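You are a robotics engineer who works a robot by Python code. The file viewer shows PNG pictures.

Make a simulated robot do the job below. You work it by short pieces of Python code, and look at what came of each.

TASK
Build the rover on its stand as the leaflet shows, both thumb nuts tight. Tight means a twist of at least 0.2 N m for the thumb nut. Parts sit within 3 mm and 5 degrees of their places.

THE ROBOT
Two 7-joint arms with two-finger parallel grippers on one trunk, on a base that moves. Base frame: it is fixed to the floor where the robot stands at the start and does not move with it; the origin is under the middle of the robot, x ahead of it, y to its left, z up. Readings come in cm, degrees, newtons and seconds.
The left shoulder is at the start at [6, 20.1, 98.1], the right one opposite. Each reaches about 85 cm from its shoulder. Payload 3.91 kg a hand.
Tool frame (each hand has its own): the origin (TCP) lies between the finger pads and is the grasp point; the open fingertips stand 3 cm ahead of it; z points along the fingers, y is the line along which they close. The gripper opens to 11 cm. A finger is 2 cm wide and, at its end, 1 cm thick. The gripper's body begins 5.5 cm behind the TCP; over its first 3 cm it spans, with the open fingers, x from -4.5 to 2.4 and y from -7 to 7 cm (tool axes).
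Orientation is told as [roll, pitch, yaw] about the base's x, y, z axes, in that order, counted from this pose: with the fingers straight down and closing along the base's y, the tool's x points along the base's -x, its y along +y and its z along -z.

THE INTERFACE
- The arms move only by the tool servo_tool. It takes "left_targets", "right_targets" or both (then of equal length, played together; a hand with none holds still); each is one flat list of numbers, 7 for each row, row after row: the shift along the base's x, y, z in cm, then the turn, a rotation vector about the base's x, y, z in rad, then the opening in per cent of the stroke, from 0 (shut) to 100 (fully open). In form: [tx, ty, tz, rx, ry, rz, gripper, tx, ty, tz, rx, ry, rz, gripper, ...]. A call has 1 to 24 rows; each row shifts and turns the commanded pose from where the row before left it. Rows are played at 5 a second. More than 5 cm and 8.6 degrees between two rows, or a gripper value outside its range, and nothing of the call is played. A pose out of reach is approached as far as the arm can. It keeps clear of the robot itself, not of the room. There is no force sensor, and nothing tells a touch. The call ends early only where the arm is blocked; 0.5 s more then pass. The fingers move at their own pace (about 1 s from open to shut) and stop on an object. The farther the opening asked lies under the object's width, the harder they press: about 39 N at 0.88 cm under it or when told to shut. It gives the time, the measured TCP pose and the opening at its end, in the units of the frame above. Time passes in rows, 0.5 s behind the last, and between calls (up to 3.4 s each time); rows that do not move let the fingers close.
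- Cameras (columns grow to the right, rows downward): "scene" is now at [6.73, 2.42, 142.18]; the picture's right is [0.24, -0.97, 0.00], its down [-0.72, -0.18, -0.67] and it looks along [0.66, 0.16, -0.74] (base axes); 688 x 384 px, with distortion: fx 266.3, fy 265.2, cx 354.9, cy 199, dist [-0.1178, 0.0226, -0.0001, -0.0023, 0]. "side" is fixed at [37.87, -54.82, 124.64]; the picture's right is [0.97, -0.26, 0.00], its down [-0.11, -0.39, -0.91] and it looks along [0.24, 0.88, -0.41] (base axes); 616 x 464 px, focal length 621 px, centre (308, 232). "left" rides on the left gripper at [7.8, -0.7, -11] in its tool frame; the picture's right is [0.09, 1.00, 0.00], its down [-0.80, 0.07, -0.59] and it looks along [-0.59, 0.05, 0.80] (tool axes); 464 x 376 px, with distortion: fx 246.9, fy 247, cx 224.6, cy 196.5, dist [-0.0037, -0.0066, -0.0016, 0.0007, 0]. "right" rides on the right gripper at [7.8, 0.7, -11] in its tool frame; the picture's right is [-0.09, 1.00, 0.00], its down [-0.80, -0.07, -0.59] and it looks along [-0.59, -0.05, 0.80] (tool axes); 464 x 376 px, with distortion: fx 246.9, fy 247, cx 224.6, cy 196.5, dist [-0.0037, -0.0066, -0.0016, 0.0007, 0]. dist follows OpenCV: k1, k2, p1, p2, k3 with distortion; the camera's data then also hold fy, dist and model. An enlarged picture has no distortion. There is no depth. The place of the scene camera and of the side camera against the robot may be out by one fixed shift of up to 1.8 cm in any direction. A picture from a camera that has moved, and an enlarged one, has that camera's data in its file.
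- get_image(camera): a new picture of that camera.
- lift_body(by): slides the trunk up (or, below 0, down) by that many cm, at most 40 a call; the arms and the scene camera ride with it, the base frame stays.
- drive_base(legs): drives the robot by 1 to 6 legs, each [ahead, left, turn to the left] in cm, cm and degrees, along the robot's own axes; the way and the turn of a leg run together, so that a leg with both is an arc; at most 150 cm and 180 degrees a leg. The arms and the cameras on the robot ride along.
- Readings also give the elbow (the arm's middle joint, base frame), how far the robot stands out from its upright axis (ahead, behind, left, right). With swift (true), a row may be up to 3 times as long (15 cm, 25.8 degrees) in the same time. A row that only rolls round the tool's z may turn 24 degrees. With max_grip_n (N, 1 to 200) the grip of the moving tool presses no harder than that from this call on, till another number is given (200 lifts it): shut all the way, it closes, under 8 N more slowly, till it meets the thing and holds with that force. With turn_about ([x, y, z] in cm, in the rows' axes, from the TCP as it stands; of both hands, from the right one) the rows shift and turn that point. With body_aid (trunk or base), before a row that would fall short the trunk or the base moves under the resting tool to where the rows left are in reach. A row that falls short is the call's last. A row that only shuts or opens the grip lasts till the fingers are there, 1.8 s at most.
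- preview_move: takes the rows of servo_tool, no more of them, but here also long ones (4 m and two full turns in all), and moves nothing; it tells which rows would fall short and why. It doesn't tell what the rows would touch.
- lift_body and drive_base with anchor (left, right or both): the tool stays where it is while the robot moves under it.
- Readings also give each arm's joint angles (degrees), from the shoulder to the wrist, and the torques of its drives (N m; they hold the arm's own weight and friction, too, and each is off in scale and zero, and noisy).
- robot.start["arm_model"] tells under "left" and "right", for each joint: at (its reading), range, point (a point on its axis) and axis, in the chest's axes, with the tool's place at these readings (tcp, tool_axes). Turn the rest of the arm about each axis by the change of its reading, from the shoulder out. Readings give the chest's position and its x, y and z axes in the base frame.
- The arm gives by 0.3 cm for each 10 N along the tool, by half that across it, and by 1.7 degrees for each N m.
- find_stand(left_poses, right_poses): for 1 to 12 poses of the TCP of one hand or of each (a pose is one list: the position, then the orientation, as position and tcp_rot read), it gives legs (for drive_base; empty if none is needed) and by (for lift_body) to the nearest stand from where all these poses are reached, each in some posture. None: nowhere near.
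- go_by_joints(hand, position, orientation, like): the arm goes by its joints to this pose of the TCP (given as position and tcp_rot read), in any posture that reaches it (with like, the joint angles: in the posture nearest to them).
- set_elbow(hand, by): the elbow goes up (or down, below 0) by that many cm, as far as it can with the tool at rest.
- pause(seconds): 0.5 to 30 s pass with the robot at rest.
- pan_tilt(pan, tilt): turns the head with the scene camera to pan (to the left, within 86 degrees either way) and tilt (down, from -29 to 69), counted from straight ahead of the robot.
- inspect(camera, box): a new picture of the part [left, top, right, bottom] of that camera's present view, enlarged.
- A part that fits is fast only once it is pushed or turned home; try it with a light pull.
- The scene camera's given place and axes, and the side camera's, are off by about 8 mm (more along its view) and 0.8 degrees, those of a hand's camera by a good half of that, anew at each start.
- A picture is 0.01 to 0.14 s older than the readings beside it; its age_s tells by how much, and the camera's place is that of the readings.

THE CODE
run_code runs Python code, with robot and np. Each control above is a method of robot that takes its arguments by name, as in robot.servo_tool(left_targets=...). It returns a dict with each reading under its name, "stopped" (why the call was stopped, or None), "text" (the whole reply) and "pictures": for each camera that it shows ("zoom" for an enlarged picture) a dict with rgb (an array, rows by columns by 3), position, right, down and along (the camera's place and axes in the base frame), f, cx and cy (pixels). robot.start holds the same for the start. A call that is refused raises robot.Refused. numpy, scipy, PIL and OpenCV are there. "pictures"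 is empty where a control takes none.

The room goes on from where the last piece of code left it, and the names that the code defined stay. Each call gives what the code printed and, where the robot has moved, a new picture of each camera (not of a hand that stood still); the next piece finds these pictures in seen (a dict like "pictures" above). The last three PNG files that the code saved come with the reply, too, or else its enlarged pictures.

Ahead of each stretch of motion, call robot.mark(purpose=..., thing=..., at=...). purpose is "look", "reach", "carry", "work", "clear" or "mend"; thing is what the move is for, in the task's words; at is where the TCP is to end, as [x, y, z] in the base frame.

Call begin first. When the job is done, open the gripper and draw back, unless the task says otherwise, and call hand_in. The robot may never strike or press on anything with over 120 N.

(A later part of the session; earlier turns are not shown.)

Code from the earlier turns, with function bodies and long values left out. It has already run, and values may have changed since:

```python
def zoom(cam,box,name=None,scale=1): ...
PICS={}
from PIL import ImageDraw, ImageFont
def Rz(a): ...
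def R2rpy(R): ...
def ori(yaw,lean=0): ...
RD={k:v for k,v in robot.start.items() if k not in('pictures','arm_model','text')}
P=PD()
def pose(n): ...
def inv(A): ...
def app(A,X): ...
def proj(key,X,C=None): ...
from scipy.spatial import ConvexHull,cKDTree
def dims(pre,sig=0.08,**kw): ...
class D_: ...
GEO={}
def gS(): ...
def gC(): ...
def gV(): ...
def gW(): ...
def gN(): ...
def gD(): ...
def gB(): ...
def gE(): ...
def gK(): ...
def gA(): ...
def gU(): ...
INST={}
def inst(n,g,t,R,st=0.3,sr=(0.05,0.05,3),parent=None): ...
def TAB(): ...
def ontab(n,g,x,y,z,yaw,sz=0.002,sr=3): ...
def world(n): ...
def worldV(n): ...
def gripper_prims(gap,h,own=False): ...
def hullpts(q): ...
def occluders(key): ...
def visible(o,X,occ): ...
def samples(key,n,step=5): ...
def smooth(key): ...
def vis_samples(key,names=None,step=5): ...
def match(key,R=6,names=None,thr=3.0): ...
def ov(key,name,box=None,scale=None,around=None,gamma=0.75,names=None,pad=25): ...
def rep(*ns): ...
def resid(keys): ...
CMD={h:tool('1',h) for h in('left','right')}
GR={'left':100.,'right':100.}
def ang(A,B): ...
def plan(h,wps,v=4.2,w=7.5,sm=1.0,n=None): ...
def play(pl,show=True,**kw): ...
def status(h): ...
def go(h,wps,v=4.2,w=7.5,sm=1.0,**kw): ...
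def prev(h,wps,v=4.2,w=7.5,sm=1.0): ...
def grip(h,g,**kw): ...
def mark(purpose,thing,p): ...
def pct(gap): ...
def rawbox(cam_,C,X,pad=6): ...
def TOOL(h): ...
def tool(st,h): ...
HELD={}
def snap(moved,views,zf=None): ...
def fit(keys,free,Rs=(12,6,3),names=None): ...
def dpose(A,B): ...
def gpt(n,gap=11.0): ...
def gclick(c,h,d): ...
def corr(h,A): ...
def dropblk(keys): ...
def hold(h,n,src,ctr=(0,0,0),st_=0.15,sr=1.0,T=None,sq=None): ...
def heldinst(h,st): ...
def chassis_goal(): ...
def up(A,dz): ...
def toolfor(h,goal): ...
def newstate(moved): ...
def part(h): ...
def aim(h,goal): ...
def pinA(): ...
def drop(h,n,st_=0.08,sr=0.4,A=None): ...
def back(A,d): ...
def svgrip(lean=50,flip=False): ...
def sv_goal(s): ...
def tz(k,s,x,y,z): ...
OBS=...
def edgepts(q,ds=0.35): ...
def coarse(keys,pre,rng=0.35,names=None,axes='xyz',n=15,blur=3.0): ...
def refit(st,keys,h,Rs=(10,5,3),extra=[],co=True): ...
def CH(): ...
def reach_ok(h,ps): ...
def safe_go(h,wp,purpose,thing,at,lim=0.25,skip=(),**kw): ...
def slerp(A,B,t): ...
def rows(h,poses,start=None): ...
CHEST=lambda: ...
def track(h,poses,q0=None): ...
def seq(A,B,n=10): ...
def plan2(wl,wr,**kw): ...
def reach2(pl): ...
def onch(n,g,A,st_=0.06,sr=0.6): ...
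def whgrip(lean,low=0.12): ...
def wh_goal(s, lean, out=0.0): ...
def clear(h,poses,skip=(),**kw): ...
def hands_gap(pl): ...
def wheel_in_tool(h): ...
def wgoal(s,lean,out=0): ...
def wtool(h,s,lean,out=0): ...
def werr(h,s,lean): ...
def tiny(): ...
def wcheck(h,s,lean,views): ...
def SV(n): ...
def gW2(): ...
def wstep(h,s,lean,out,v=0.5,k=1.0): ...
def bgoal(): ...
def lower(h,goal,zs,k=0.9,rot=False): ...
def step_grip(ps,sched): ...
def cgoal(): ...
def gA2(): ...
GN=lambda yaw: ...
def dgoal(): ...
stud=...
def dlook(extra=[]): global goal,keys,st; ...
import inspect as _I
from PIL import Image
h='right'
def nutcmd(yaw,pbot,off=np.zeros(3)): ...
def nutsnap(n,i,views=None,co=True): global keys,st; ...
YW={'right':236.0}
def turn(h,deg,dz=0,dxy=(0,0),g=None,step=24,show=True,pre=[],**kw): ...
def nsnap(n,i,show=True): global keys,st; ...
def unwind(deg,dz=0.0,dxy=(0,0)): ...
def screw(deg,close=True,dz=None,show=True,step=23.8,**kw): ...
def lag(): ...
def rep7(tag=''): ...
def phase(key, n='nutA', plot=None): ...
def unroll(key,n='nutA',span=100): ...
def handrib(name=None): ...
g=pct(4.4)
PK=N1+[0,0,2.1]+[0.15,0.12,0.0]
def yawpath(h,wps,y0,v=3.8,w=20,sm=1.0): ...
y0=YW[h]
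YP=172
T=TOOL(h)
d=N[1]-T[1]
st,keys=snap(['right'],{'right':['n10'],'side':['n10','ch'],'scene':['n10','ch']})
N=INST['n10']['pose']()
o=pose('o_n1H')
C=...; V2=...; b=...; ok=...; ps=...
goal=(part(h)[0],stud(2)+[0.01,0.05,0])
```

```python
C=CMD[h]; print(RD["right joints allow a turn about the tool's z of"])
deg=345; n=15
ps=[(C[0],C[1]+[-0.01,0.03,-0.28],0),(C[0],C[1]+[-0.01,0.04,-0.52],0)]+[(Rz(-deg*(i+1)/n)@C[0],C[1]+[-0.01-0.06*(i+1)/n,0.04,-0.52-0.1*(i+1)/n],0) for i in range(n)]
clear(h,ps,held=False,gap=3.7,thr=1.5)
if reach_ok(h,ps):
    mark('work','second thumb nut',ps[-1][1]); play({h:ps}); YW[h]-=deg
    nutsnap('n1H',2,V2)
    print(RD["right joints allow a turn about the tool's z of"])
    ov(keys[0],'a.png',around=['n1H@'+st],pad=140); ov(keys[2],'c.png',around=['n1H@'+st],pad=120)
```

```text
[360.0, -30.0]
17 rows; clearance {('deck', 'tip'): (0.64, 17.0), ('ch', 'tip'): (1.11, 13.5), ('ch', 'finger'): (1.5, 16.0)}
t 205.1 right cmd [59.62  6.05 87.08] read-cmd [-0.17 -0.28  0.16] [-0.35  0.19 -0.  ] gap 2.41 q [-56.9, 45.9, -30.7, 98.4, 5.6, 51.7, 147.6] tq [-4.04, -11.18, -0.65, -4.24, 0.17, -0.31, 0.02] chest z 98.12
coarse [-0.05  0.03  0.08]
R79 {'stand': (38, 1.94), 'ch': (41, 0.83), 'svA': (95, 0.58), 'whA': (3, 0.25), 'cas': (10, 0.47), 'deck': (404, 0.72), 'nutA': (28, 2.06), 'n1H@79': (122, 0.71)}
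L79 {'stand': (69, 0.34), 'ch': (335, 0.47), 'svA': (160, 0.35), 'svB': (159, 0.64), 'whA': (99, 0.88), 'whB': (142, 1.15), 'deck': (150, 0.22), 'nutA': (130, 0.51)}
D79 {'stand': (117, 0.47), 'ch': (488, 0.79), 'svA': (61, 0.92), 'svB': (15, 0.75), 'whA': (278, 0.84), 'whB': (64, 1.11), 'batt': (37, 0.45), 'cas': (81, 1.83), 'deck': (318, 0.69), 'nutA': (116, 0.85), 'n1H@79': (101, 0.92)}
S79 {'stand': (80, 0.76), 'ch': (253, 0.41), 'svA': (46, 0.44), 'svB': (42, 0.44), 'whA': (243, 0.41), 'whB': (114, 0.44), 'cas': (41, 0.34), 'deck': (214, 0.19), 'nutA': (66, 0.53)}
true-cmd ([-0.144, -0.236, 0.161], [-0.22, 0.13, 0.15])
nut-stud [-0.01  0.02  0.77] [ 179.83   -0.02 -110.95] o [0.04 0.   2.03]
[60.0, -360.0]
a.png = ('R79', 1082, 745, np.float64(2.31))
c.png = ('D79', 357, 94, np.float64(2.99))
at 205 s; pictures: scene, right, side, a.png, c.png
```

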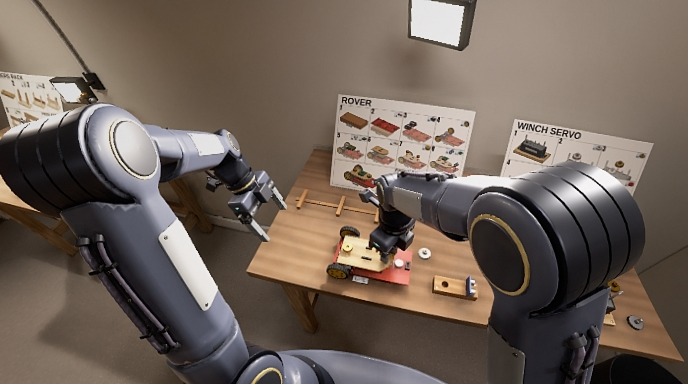

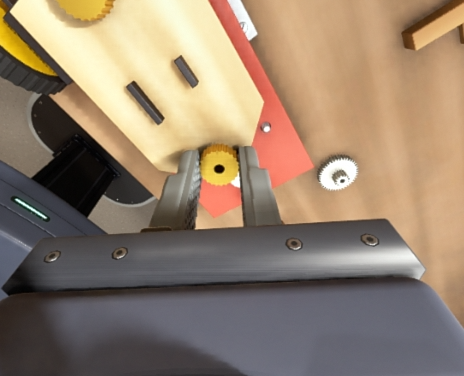

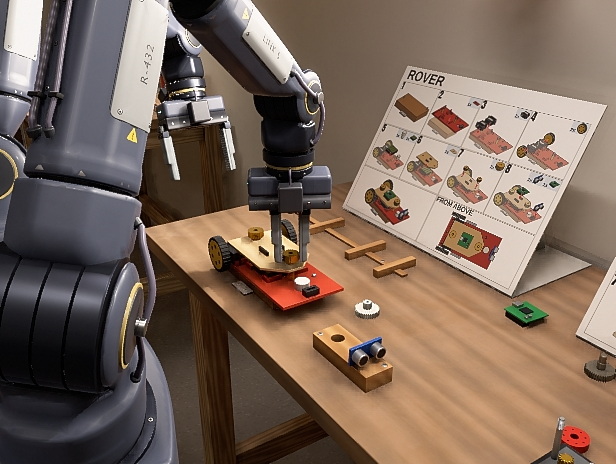

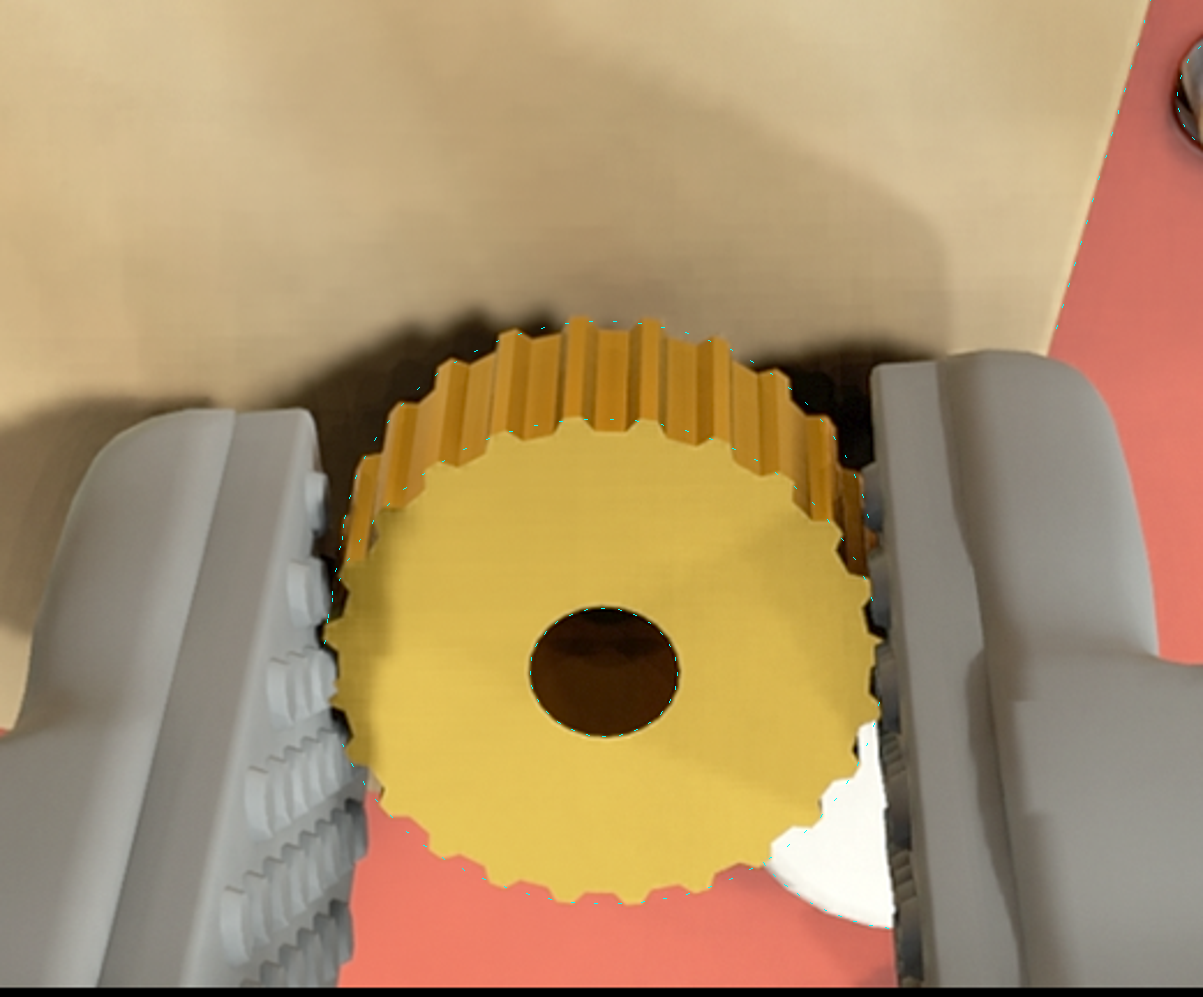

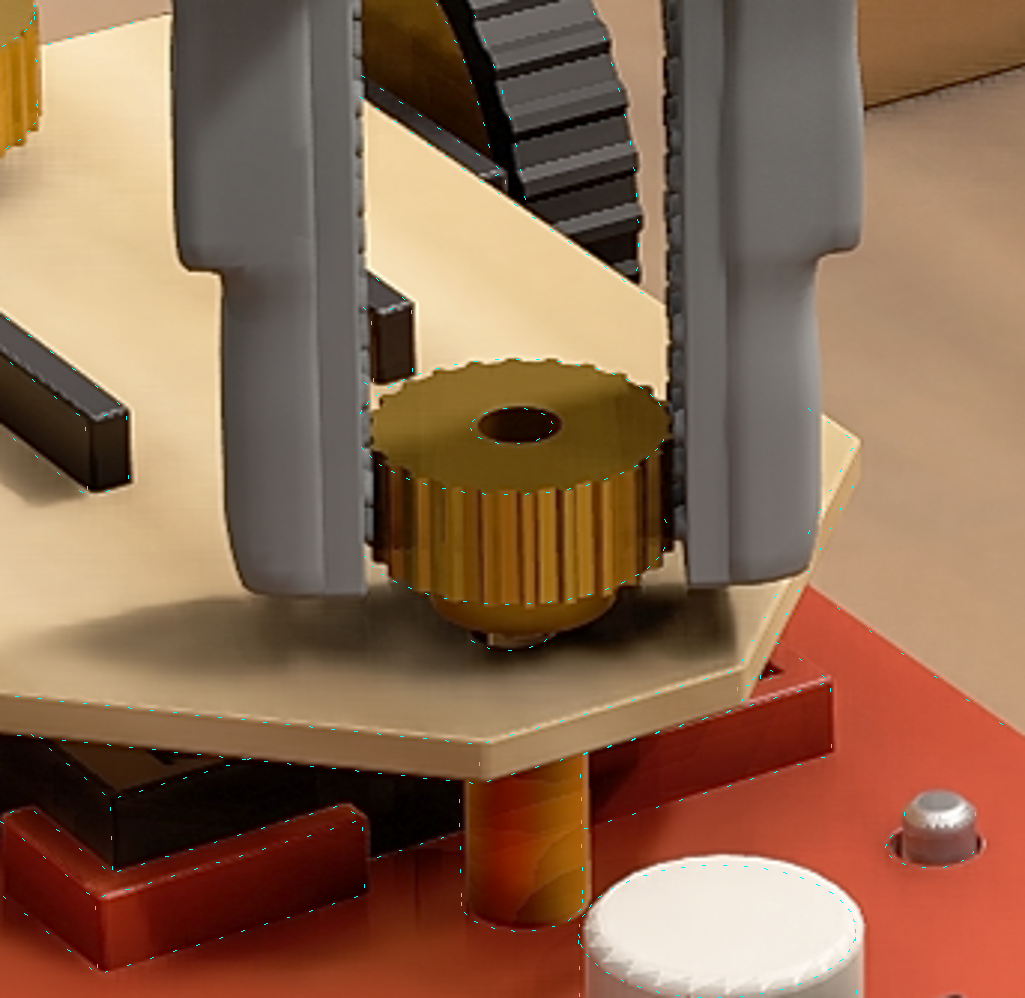

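```python
A=part(h); del HELD[h]; onch('nutB','nut',A)
def nsnap(n,i):
    global st,keys
    st,keys=snap(['right'],{'right':[n,'deck'],'left':['ch','whA','whB','deck'],'side':['ch','whA','whB',n],'scene':['ch','whA','whB',n]})
    import io,contextlib
    with contextlib.redirect_stdout(io.StringIO()):
        refit(st,keys,h,extra=['o_%s.x'%n,'o_%s.y'%n,'o_%s.z'%n,'o_ch.'])
    N=INST[n]['pose'](); T=TOOL(h)
    print('nut-stud',(N[1]-stud(i)).round(3),'nut in tool',app(inv(T),N[1]).round(3),'ch',CH()[1],R2rpy(CH()[0]),'true-cmd',dpose(T,CMD[h]))
    return N,T
zprev=(A[1]-stud(2))[2]
for k in range(3):
    mark('work','second thumb nut',CMD[h][1]+[0,0,-0.1])
    unwind(348 if k==0 else 356,dz=0.1 if k==0 else 0.01); screw(356,show=False); rep7()
    N,T=nsnap('nutB',2); z=(N[1]-stud(2))[2]
    if not(0.05<zprev-z<0.16) or RD[h+'_joint torques'][6]>0.17 or np.abs(app(inv(T),N[1])[:2]).max()>0.25: print('check'); break
    zprev=z
ov(keys[0],'a.png',around=['nutB'],pad=140); ov(keys[2],'c.png',around=['nutB'],pad=120)
```

```text
t 209.0 right cmd [59.62  6.05 87.18] read-cmd [-0.03 -0.44 -0.14] [-0.28 -0.02  0.2 ] gap 3.61 q [-2.4, 52.5, 47.9, 98.8, -55.4, 71.0, -154.2] tq [-5.42, -15.16, 4.75, -2.92, -0.03, -0.14, 0.04] chest z 98.18
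 yaw -127 tq7 0.04 lag -0.3 q7 154.5 gap 2.34
nut-stud [-0.01  0.01  0.66] nut in tool [0.04 0.02 1.98] ch [59.53  9.62 80.94] [ 179.95   -0.01 -179.22] true-cmd ([-0.065, -0.225, 0.002], [-0.32, 0.41, 0.0])
t 217.4 right cmd [59.62  6.05 87.09] read-cmd [-0.2  -0.21 -0.12] [-0.16  0.27  0.3 ] gap 3.55 q [-2.5, 52.9, 47.9, 98.6, -55.4, 71.2, -154.3] tq [-4.97, -15.52, 4.65, -2.96, -0.01, -0.04, 0.02] chest z 98.21
 yaw -127 tq7 0.04 lag -0.1 q7 153.9 gap 2.35
nut-stud [-0.01  0.01  0.57] nut in tool [0.07 0.01 1.87] ch [59.54  9.61 80.94] [ 179.95   -0.03 -179.18] true-cmd ([-0.074, -0.257, -0.118], [-0.02, 0.23, -0.0])
t 225.9 right cmd [59.62  6.05 87.  ] read-cmd [-0.09 -0.24 -0.26] [-0.51  0.18  0.2 ] gap 3.54 q [-2.8, 53.0, 47.5, 98.5, -55.5, 71.1, -154.0] tq [-5.38, -14.58, 4.84, -2.9, -0.09, -0.13, 0.03] chest z 98.2
 yaw -127 tq7 0.13 lag 0.2 q7 154.3 gap 2.37
nut-stud [-0.01  0.02  0.48] nut in tool [-0.03  0.    1.86] ch [59.52  9.62 80.94] [ 179.94   -0.02 -179.32] true-cmd ([-0.054, -0.176, -0.137], [-0.07, 0.19, 0.16])
a.png = ('R82', 1083, 758, np.float64(2.26))
c.png = ('D82', 358, 105, np.float64(2.99))
at 230 s; pictures: scene, right, side, a.png, c.png
```

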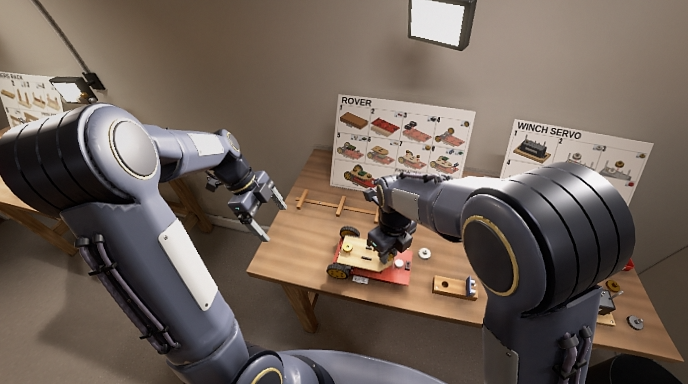

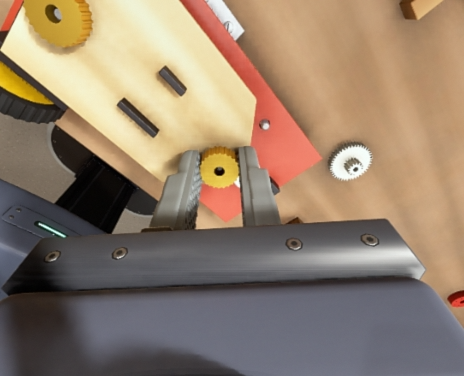

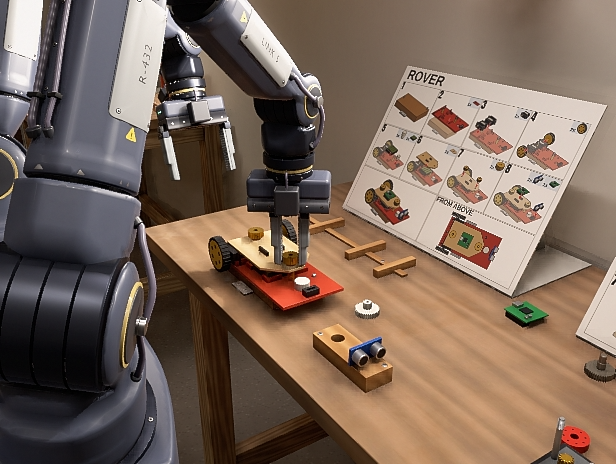

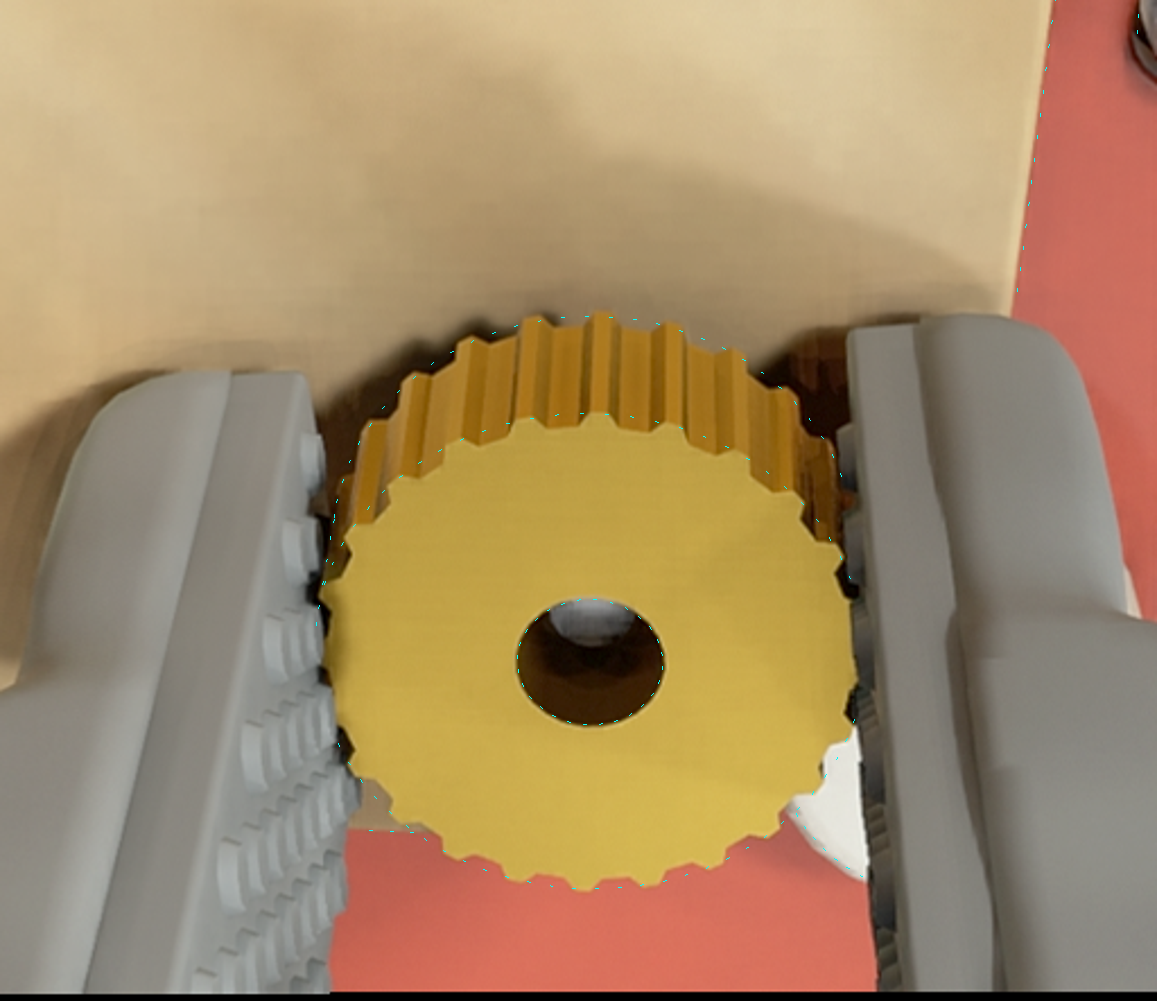

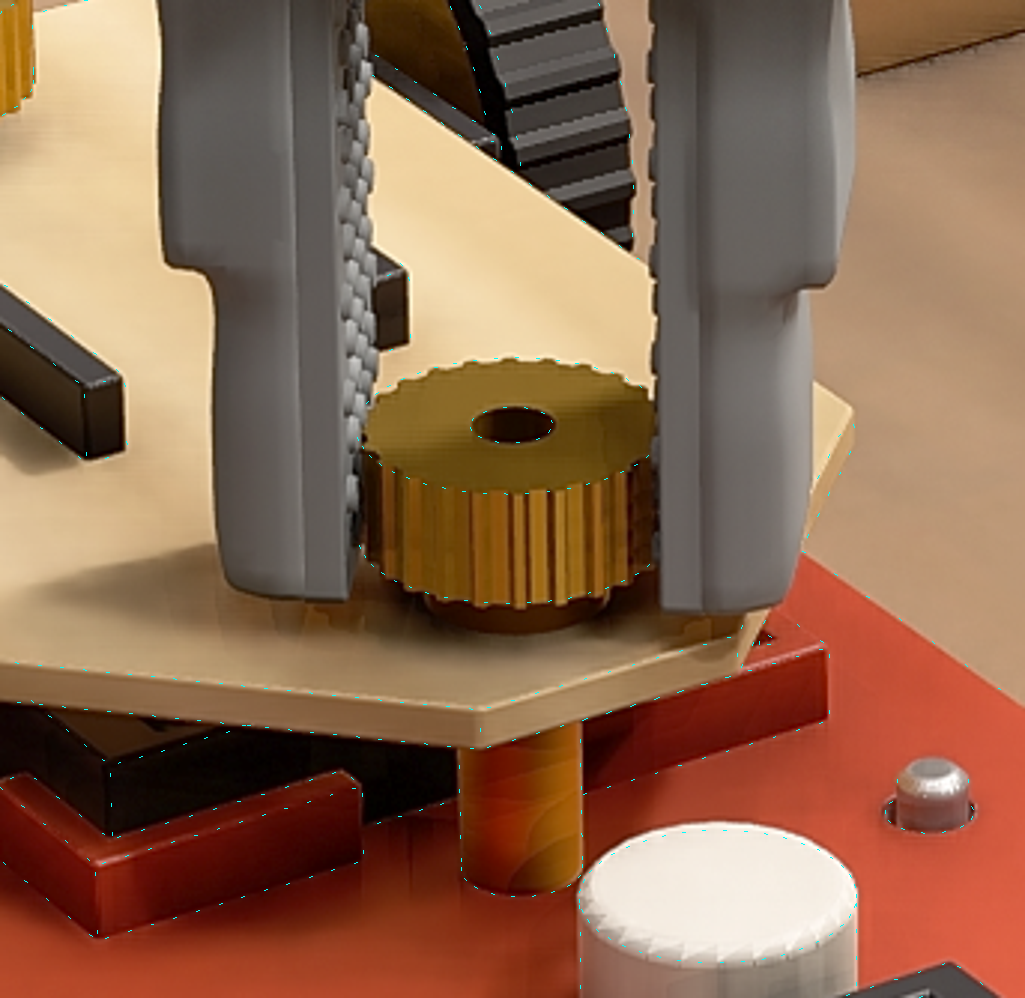

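```python
mark('work','second thumb nut',CMD[h][1]+[0,0,0.15])
unwind(309,dz=0.17); screw(44,show=False,max_grip_n=40); rep7(); done=44; ims=[handrib()]
while done<280 and RD[h+'_joint torques'][6]<0.39:
    d=40 if RD[h+'_joint torques'][6]<0.2 else 22
    screw(d,close=False,show=False,step=20 if d==40 else 11,dz=0); done+=d; rep7(); ims.append(handrib())
print(done); status(h)
N,T=nsnap('nutB',2)
Image.fromarray(np.hstack([np.array(Image.fromarray((255*(i/255.)**0.7).astype(np.uint8)).resize((360,360),Image.LANCZOS)) for i in ims[-4:]])).save('a.png')
ov(keys[2],'c.png',around=['nutB'],pad=120)
```

```text
t 234.3 right cmd [59.62  6.05 87.07] read-cmd [-0.02 -0.19 -0.35] [-0.02  0.4   0.4 ] gap 3.56 q [-6.8, 49.8, 40.5, 98.5, -50.0, 66.7, -110.8] tq [-5.17, -14.91, 4.18, -3.3, 0.03, 0.0, 0.04] chest z 98.19
 yaw 138 tq7 0.19 lag 0.1 q7 -71.0 gap 2.34
 yaw 98 tq7 0.27 lag 0.4 q7 -35.7 gap 2.31
 yaw 76 tq7 0.38 lag 0.3 q7 -16.4 gap 2.31
 yaw 54 tq7 0.49 lag 1.0 q7 3.1 gap 2.33
128
t 238.1 right cmd [59.62  6.05 87.06] read-cmd [-0.19 -0.19 -0.35] [0.12 0.16 1.  ] gap 2.33 q [-25.0, 42.7, 13.7, 98.9, -30.9, 55.9, 3.1] tq [-4.59, -15.05, 2.56, -4.3, 0.22, -0.15, 0.49] chest z 98.14
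nut-stud [-0.    0.    0.47] nut in tool [-0.04 -0.03  1.96] ch [59.49  9.63 80.93] [ 179.93    0.04 -179.59] true-cmd ([-0.147, -0.229, -0.213], [0.23, 0.34, 1.4])
c.png = ('D83', 357, 106, np.float64(2.99))
at 238 s; pictures: scene, right, side, a.png, c.png
```

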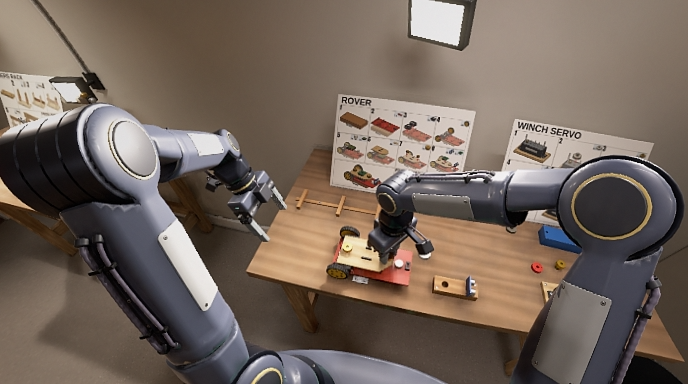

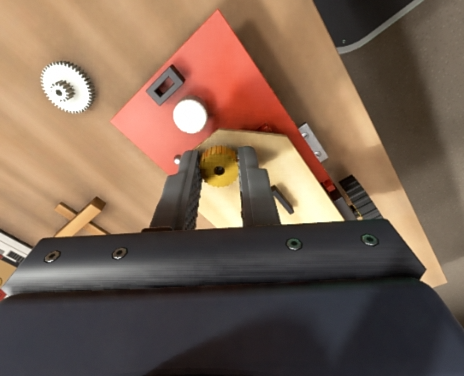

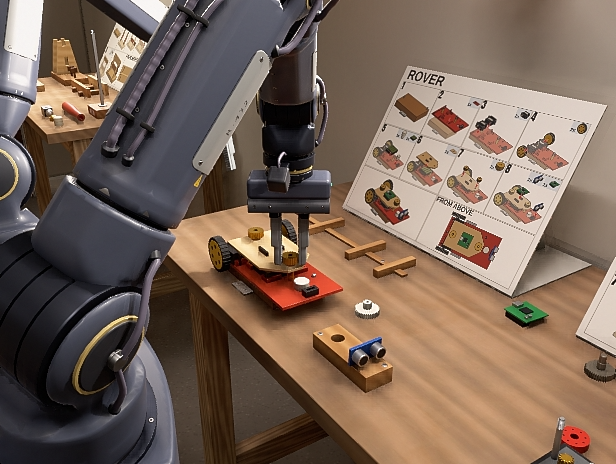

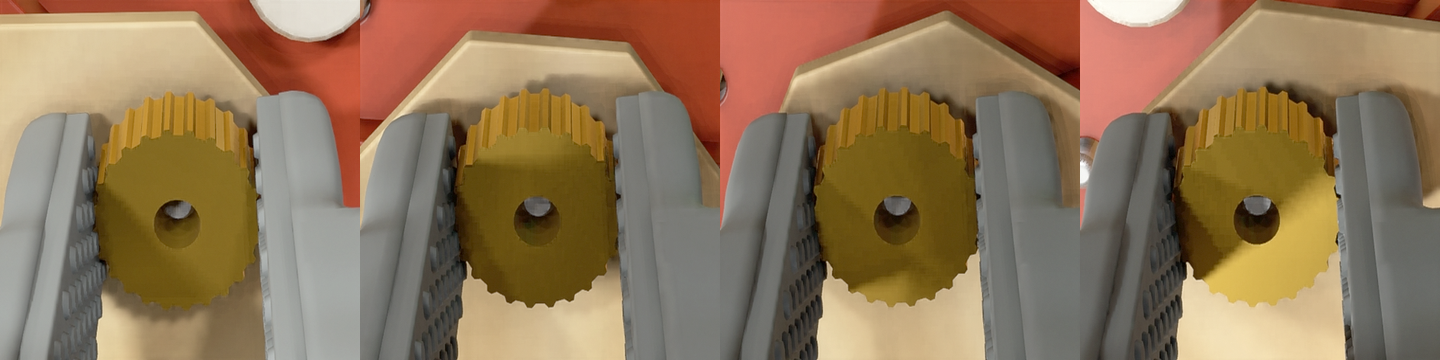

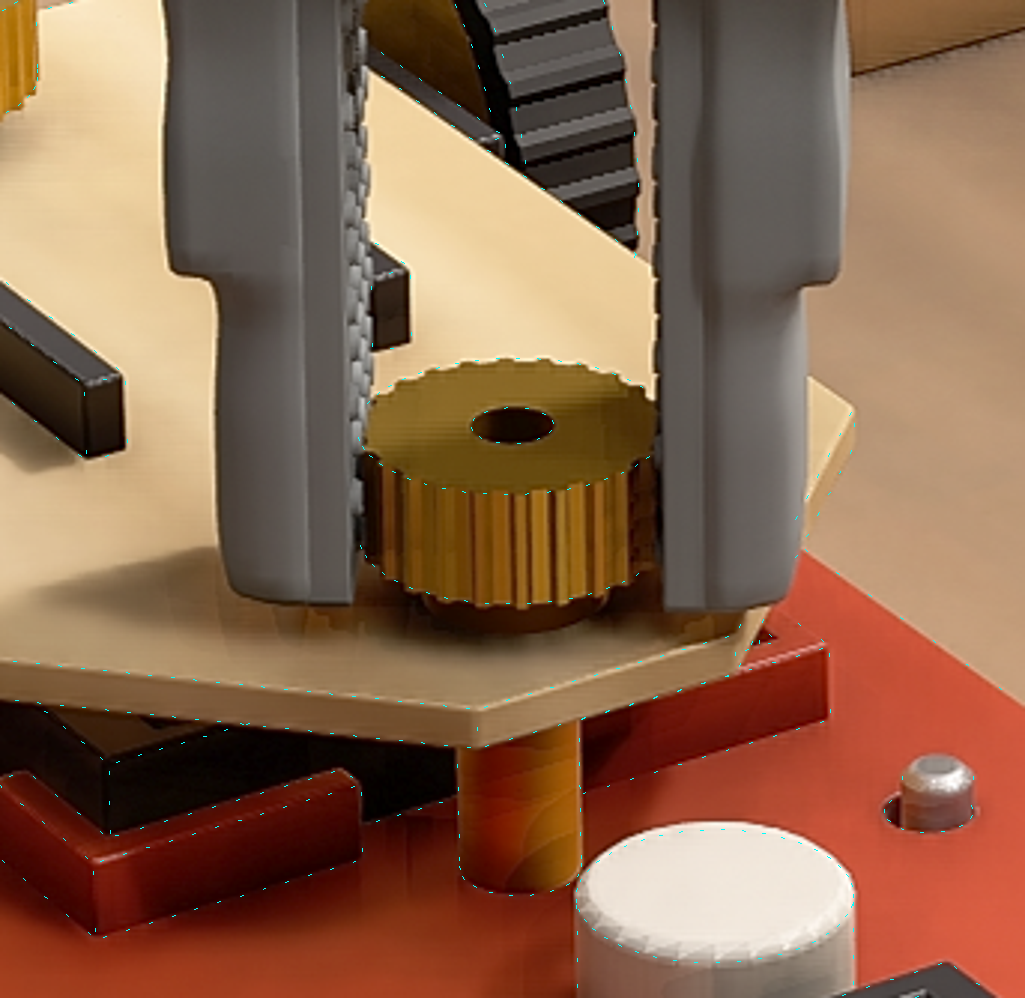

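```python
print(OBS.keys())
for k,v in OBS.items():
    if 'leaf' in k or 'card' in k: print(k,v['V'].round(1).tolist())
B=INST['board0']['pose'](); print(B[1],R2rpy(B[0]))
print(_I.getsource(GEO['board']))
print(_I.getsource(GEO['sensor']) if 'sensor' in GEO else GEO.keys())
print({k:round(v,3) for k,v in P.items() if k.startswith('dB') or k.startswith('dS') or k.startswith('dU') or k.startswith('dD')})
zoom('side',[490,170,580,240],'a.png',2); zoom('side',[430,215,510,290],'b.png',2); zoom('side',[495,290,555,335],'c.png',2)
```

```text
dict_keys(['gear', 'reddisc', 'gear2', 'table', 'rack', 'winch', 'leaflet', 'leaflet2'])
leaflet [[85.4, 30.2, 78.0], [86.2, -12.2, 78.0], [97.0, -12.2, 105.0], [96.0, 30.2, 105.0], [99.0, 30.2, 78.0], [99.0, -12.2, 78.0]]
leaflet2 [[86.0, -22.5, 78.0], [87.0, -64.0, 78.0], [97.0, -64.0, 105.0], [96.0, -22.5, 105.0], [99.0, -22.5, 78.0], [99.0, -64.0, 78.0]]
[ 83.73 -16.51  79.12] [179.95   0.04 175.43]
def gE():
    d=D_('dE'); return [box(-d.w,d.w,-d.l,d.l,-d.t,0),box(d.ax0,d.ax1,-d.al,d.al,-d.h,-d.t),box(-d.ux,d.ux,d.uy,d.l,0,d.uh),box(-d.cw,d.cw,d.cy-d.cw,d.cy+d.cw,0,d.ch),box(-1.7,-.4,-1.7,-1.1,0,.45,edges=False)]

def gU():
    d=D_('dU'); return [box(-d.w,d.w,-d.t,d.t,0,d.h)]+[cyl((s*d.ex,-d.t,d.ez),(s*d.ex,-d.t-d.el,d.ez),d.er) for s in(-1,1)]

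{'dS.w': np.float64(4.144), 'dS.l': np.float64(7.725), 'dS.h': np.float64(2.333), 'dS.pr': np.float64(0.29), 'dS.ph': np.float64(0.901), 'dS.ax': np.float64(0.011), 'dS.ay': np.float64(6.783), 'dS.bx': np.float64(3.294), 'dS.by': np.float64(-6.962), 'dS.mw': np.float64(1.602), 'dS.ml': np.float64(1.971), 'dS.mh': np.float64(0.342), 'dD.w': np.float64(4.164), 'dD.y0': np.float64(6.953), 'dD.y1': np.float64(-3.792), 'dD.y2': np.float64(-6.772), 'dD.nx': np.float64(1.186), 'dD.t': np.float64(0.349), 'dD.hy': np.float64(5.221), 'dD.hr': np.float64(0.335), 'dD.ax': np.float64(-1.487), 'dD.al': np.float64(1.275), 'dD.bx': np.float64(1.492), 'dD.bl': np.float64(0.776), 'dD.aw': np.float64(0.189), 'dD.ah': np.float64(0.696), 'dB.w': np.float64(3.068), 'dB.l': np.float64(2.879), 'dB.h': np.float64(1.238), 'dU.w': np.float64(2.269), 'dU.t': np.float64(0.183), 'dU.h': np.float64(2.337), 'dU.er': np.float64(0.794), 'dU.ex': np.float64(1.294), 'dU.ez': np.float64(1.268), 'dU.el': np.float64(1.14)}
at 238 s; pictures: a.png, b.png, c.png
```

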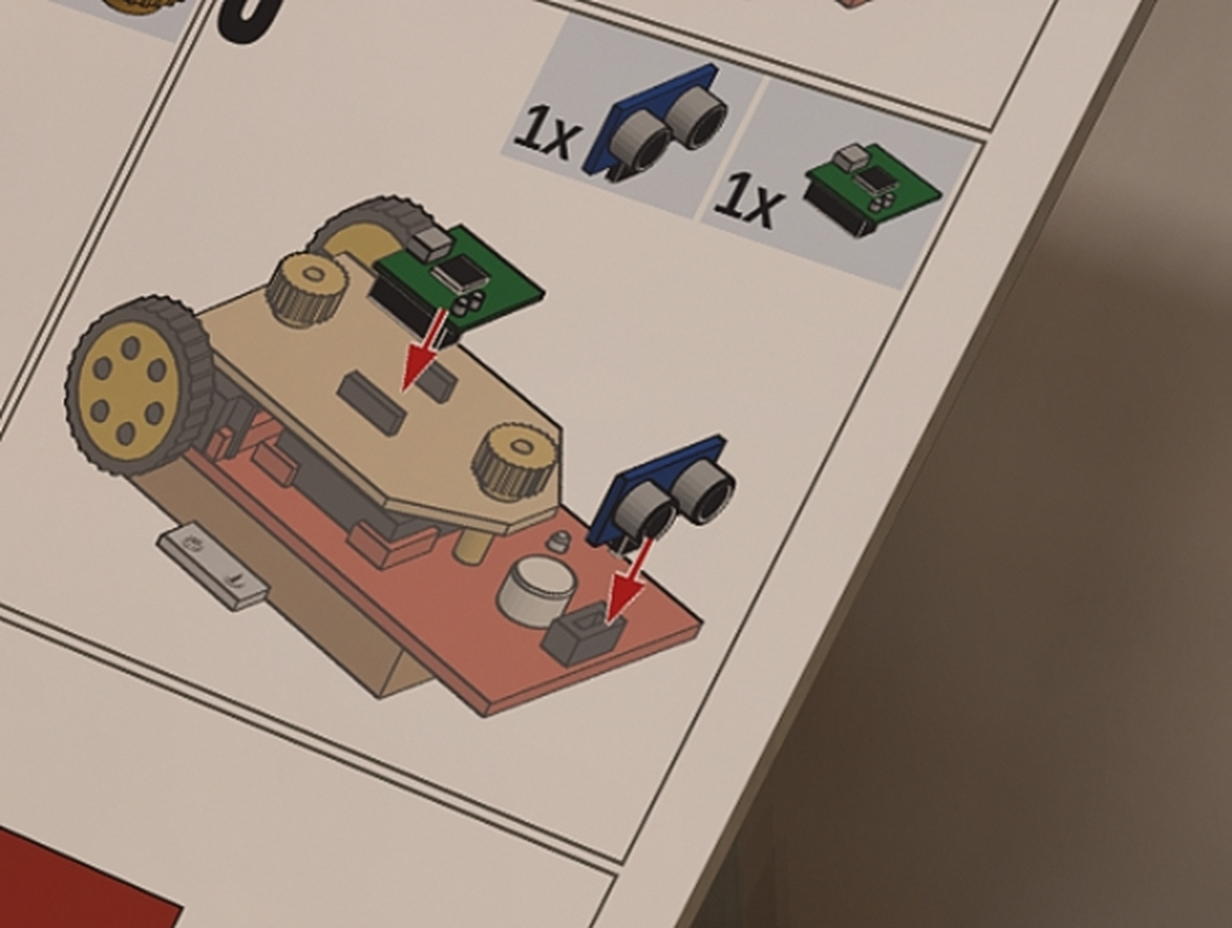

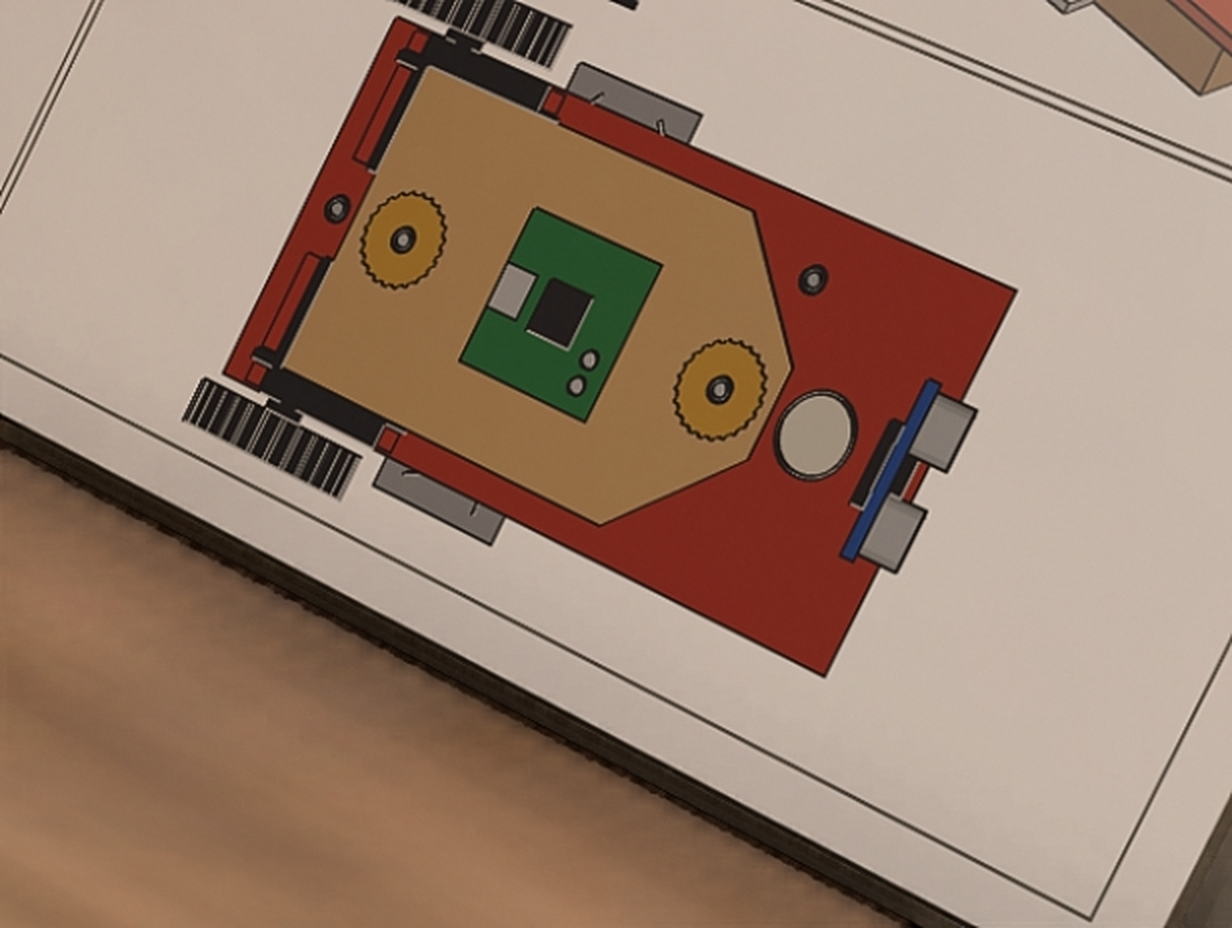

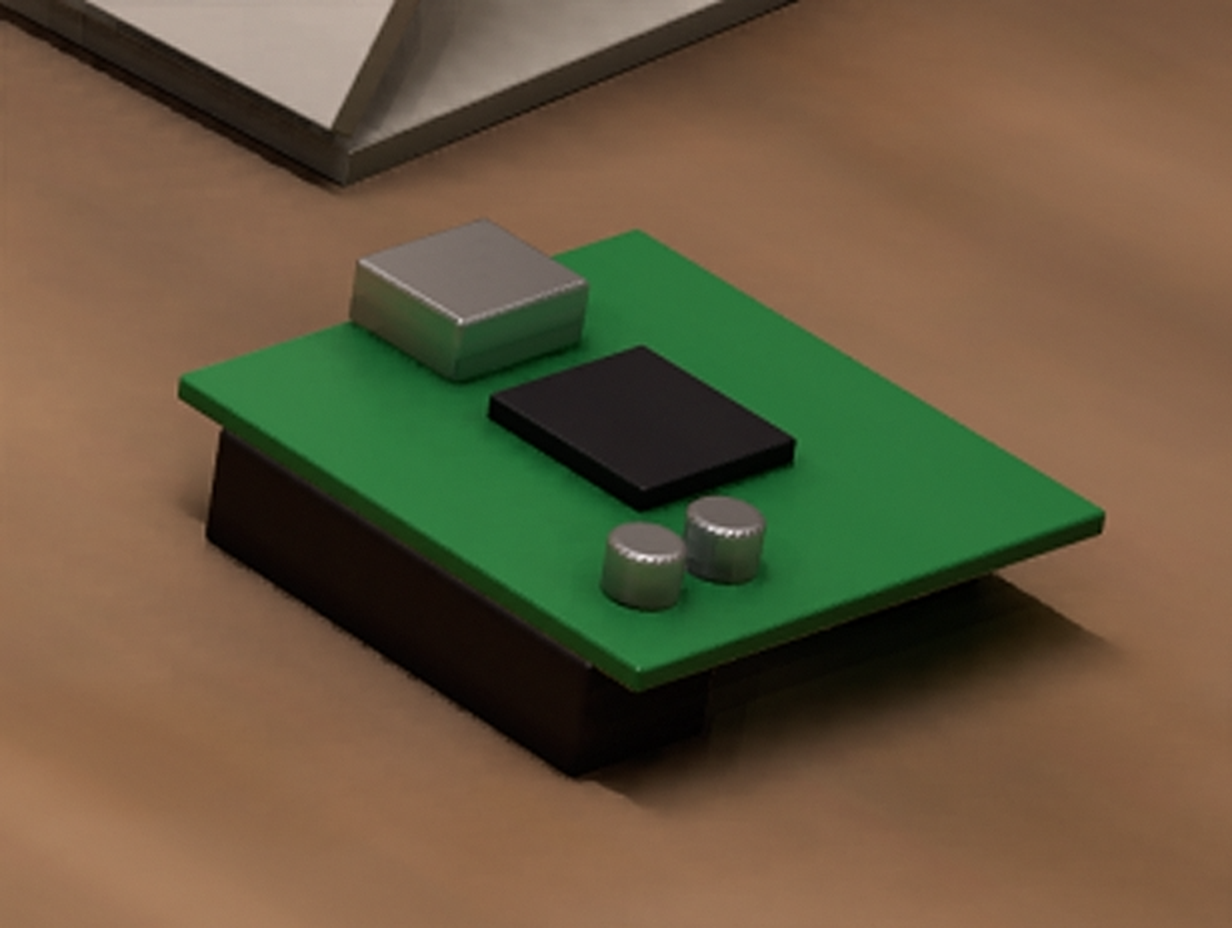

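```python
print({k:round(float(v),3) for k,v in P.items() if k.startswith('dE')})
yb=R2rpy(B[0])[2]-180; print(yb)
C=CMD[h]
for yaw,lean in ((yb+90,0),(yb,0),(yb,12)):
    R=ori(yaw,lean); pk=B[1]+[0,0,-0.1]-R@np.array([0,0,2.35])
    wp=[(None,C[1]+[0,0,3.0],pct(5.8),2.5),(R,pk+[-4,1.5,7.0]),(R,pk+[0,0,2.5]),(R,pk,None,1.8)]
    ps=plan(h,wp); print(yaw,lean,pk); b=clear(h,ps,gap=5.8,thr=2.5); print(reach_ok(h,ps)); print(track(h,ps)[-1])
```

```text
{'dE.w': 2.086, 'dE.l': 2.074, 'dE.t': 0.2, 'dE.h': 1.053, 'dE.ax0': -2.075, 'dE.ax1': -0.767, 'dE.al': 1.674, 'dE.ux': 0.584, 'dE.uy': 1.106, 'dE.uh': 0.487, 'dE.cw': 0.685, 'dE.cy': 0.015, 'dE.ch': 0.195}
-4.56947148012577
85.43052851987423 0 [ 83.73 -16.51  81.37]
14 rows; clearance {('ch', 'tip'): (2.12, 2.5), ('batt', 'tip'): (1.79, 0.5), ('cas', 'tip'): (2.31, 0.5), ('deck', 'tip'): (0.73, 0.5), ('nutB', 'tip'): (1.2, 2.0), ('nutB', 'finger'): (1.64, 1.0), ('deck', 'finger'): (1.98, 0.5), ('leaflet', 'body'): (0.27, 14.0), ('leaflet', 'body2'): (0.56, 14.0), ('leaflet2', 'body2'): (2.13, 14.0), ('board0', 'tip'): (0.73, 12.5), ('table', 'tip'): (0.24, 14.0), ('board0', 'finger'): (0.95, 14.0), ('table', 'finger'): (1.97, 14.0)}
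True
(array([  1.,  63.,   7.,  50., -28.,  70., -73.]), np.float64(0.0), np.float64(0.0), 45)
-4.56947148012577 0 [ 83.73 -16.51  81.37]
14 rows; clearance {('ch', 'tip'): (2.04, 2.0), ('batt', 'tip'): (1.82, 0.5), ('cas', 'tip'): (2.33, 0.5), ('deck', 'tip'): (0.73, 0.5), ('nutB', 'tip'): (1.16, 2.0), ('nutB', 'finger'): (1.64, 1.0), ('deck', 'finger'): (2.0, 0.5), ('board0', 'tip'): (0.79, 12.5), ('leaflet', 'body'): (0.97, 14.0), ('leaflet2', 'body'): (1.29, 14.0), ('table', 'tip'): (0.24, 14.0), ('leaflet2', 'tip'): (1.79, 13.0), ('board0', 'finger'): (0.83, 14.0), ('leaflet', 'tip'): (1.09, 13.0), ('leaflet', 'body2'): (1.81, 14.0), ('leaflet', 'finger'): (1.71, 14.0), ('leaflet2', 'body2'): (2.06, 14.0), ('table', 'finger'): (1.97, 14.0), ('leaflet2', 'finger'): (2.06, 14.0)}
True
(array([ -4.,  63.,  -7.,  50., -14.,  68.,  11.]), np.float64(0.0), np.float64(0.0), 47)
-4.56947148012577 12 [ 83.24 -16.47  81.32]
15 rows; clearance {('ch', 'tip'): (2.11, 2.5), ('batt', 'tip'): (1.8, 0.5), ('cas', 'tip'): (2.31, 0.5), ('deck', 'tip'): (0.73, 0.5), ('nutB', 'tip'): (1.26, 2.0), ('nutB', 'finger'): (1.64, 1.0), ('deck', 'finger'): (1.98, 0.5), ('board0', 'tip'): (0.77, 13.0), ('table', 'tip'): (0.04, 15.0), ('leaflet2', 'tip'): (1.79, 14.0), ('board0', 'finger'): (0.83, 15.0), ('leaflet', 'tip'): (0.83, 15.0), ('leaflet', 'finger'): (2.01, 15.0), ('table', 'finger'): (1.72, 15.0), ('leaflet2', 'finger'): (2.36, 15.0)}
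True
(array([ -5.,  55.,  -6.,  67., -22.,  48.,  18.]), np.float64(0.0), np.float64(0.0), 63)
at 238 s; pictures: scene, side
```

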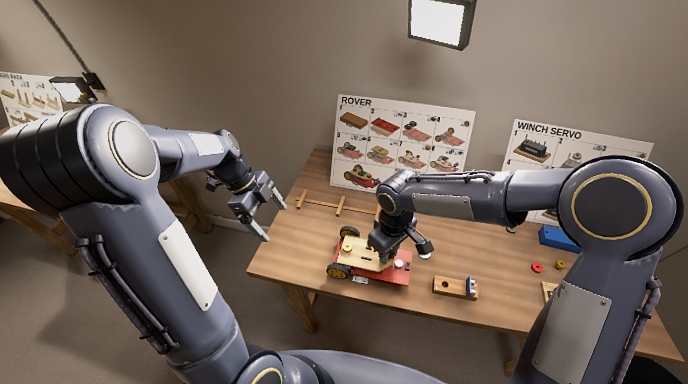

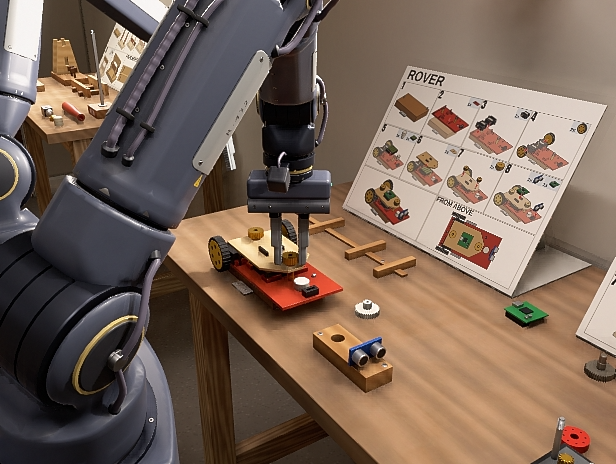

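```python
st,keys=snap(['right'],{'side':[230,120,616,340],'scene':[330,85,520,260]},zf={'side':3.0,'scene':5.0})
def wire(d,key,V,col,scale=1,off=(0,0)):
    Hh=ConvexHull(V); x=(proj(key,V)-off)*scale; seen_=set()
    for s,e,nb in zip(Hh.simplices,Hh.equations,Hh.neighbors):
        for j in range(3):
            if abs(Hh.equations[nb[j]][:3]@e[:3])<0.97:
                a,b=[s[k] for k in range(3) if k!=j]; d.line([tuple(x[a]),tuple(x[b])],fill=col)
for key,nm in zip(keys,['a.png','b.png']):
    im=Image.fromarray((255*(PICS[key]['rgb']/255.)**0.75).astype(np.uint8)); d=ImageDraw.Draw(im)
    for q in gripper_prims(2.35,'right')[:2]: wire(d,key,app(TOOL(h),hullpts(q)),(0,255,255))
    for k in('leaflet','leaflet2'): wire(d,key,OBS[k]['V'],(255,0,255))
    im.save(nm)
```

```text
at 238 s; pictures: a.png, b.png
```

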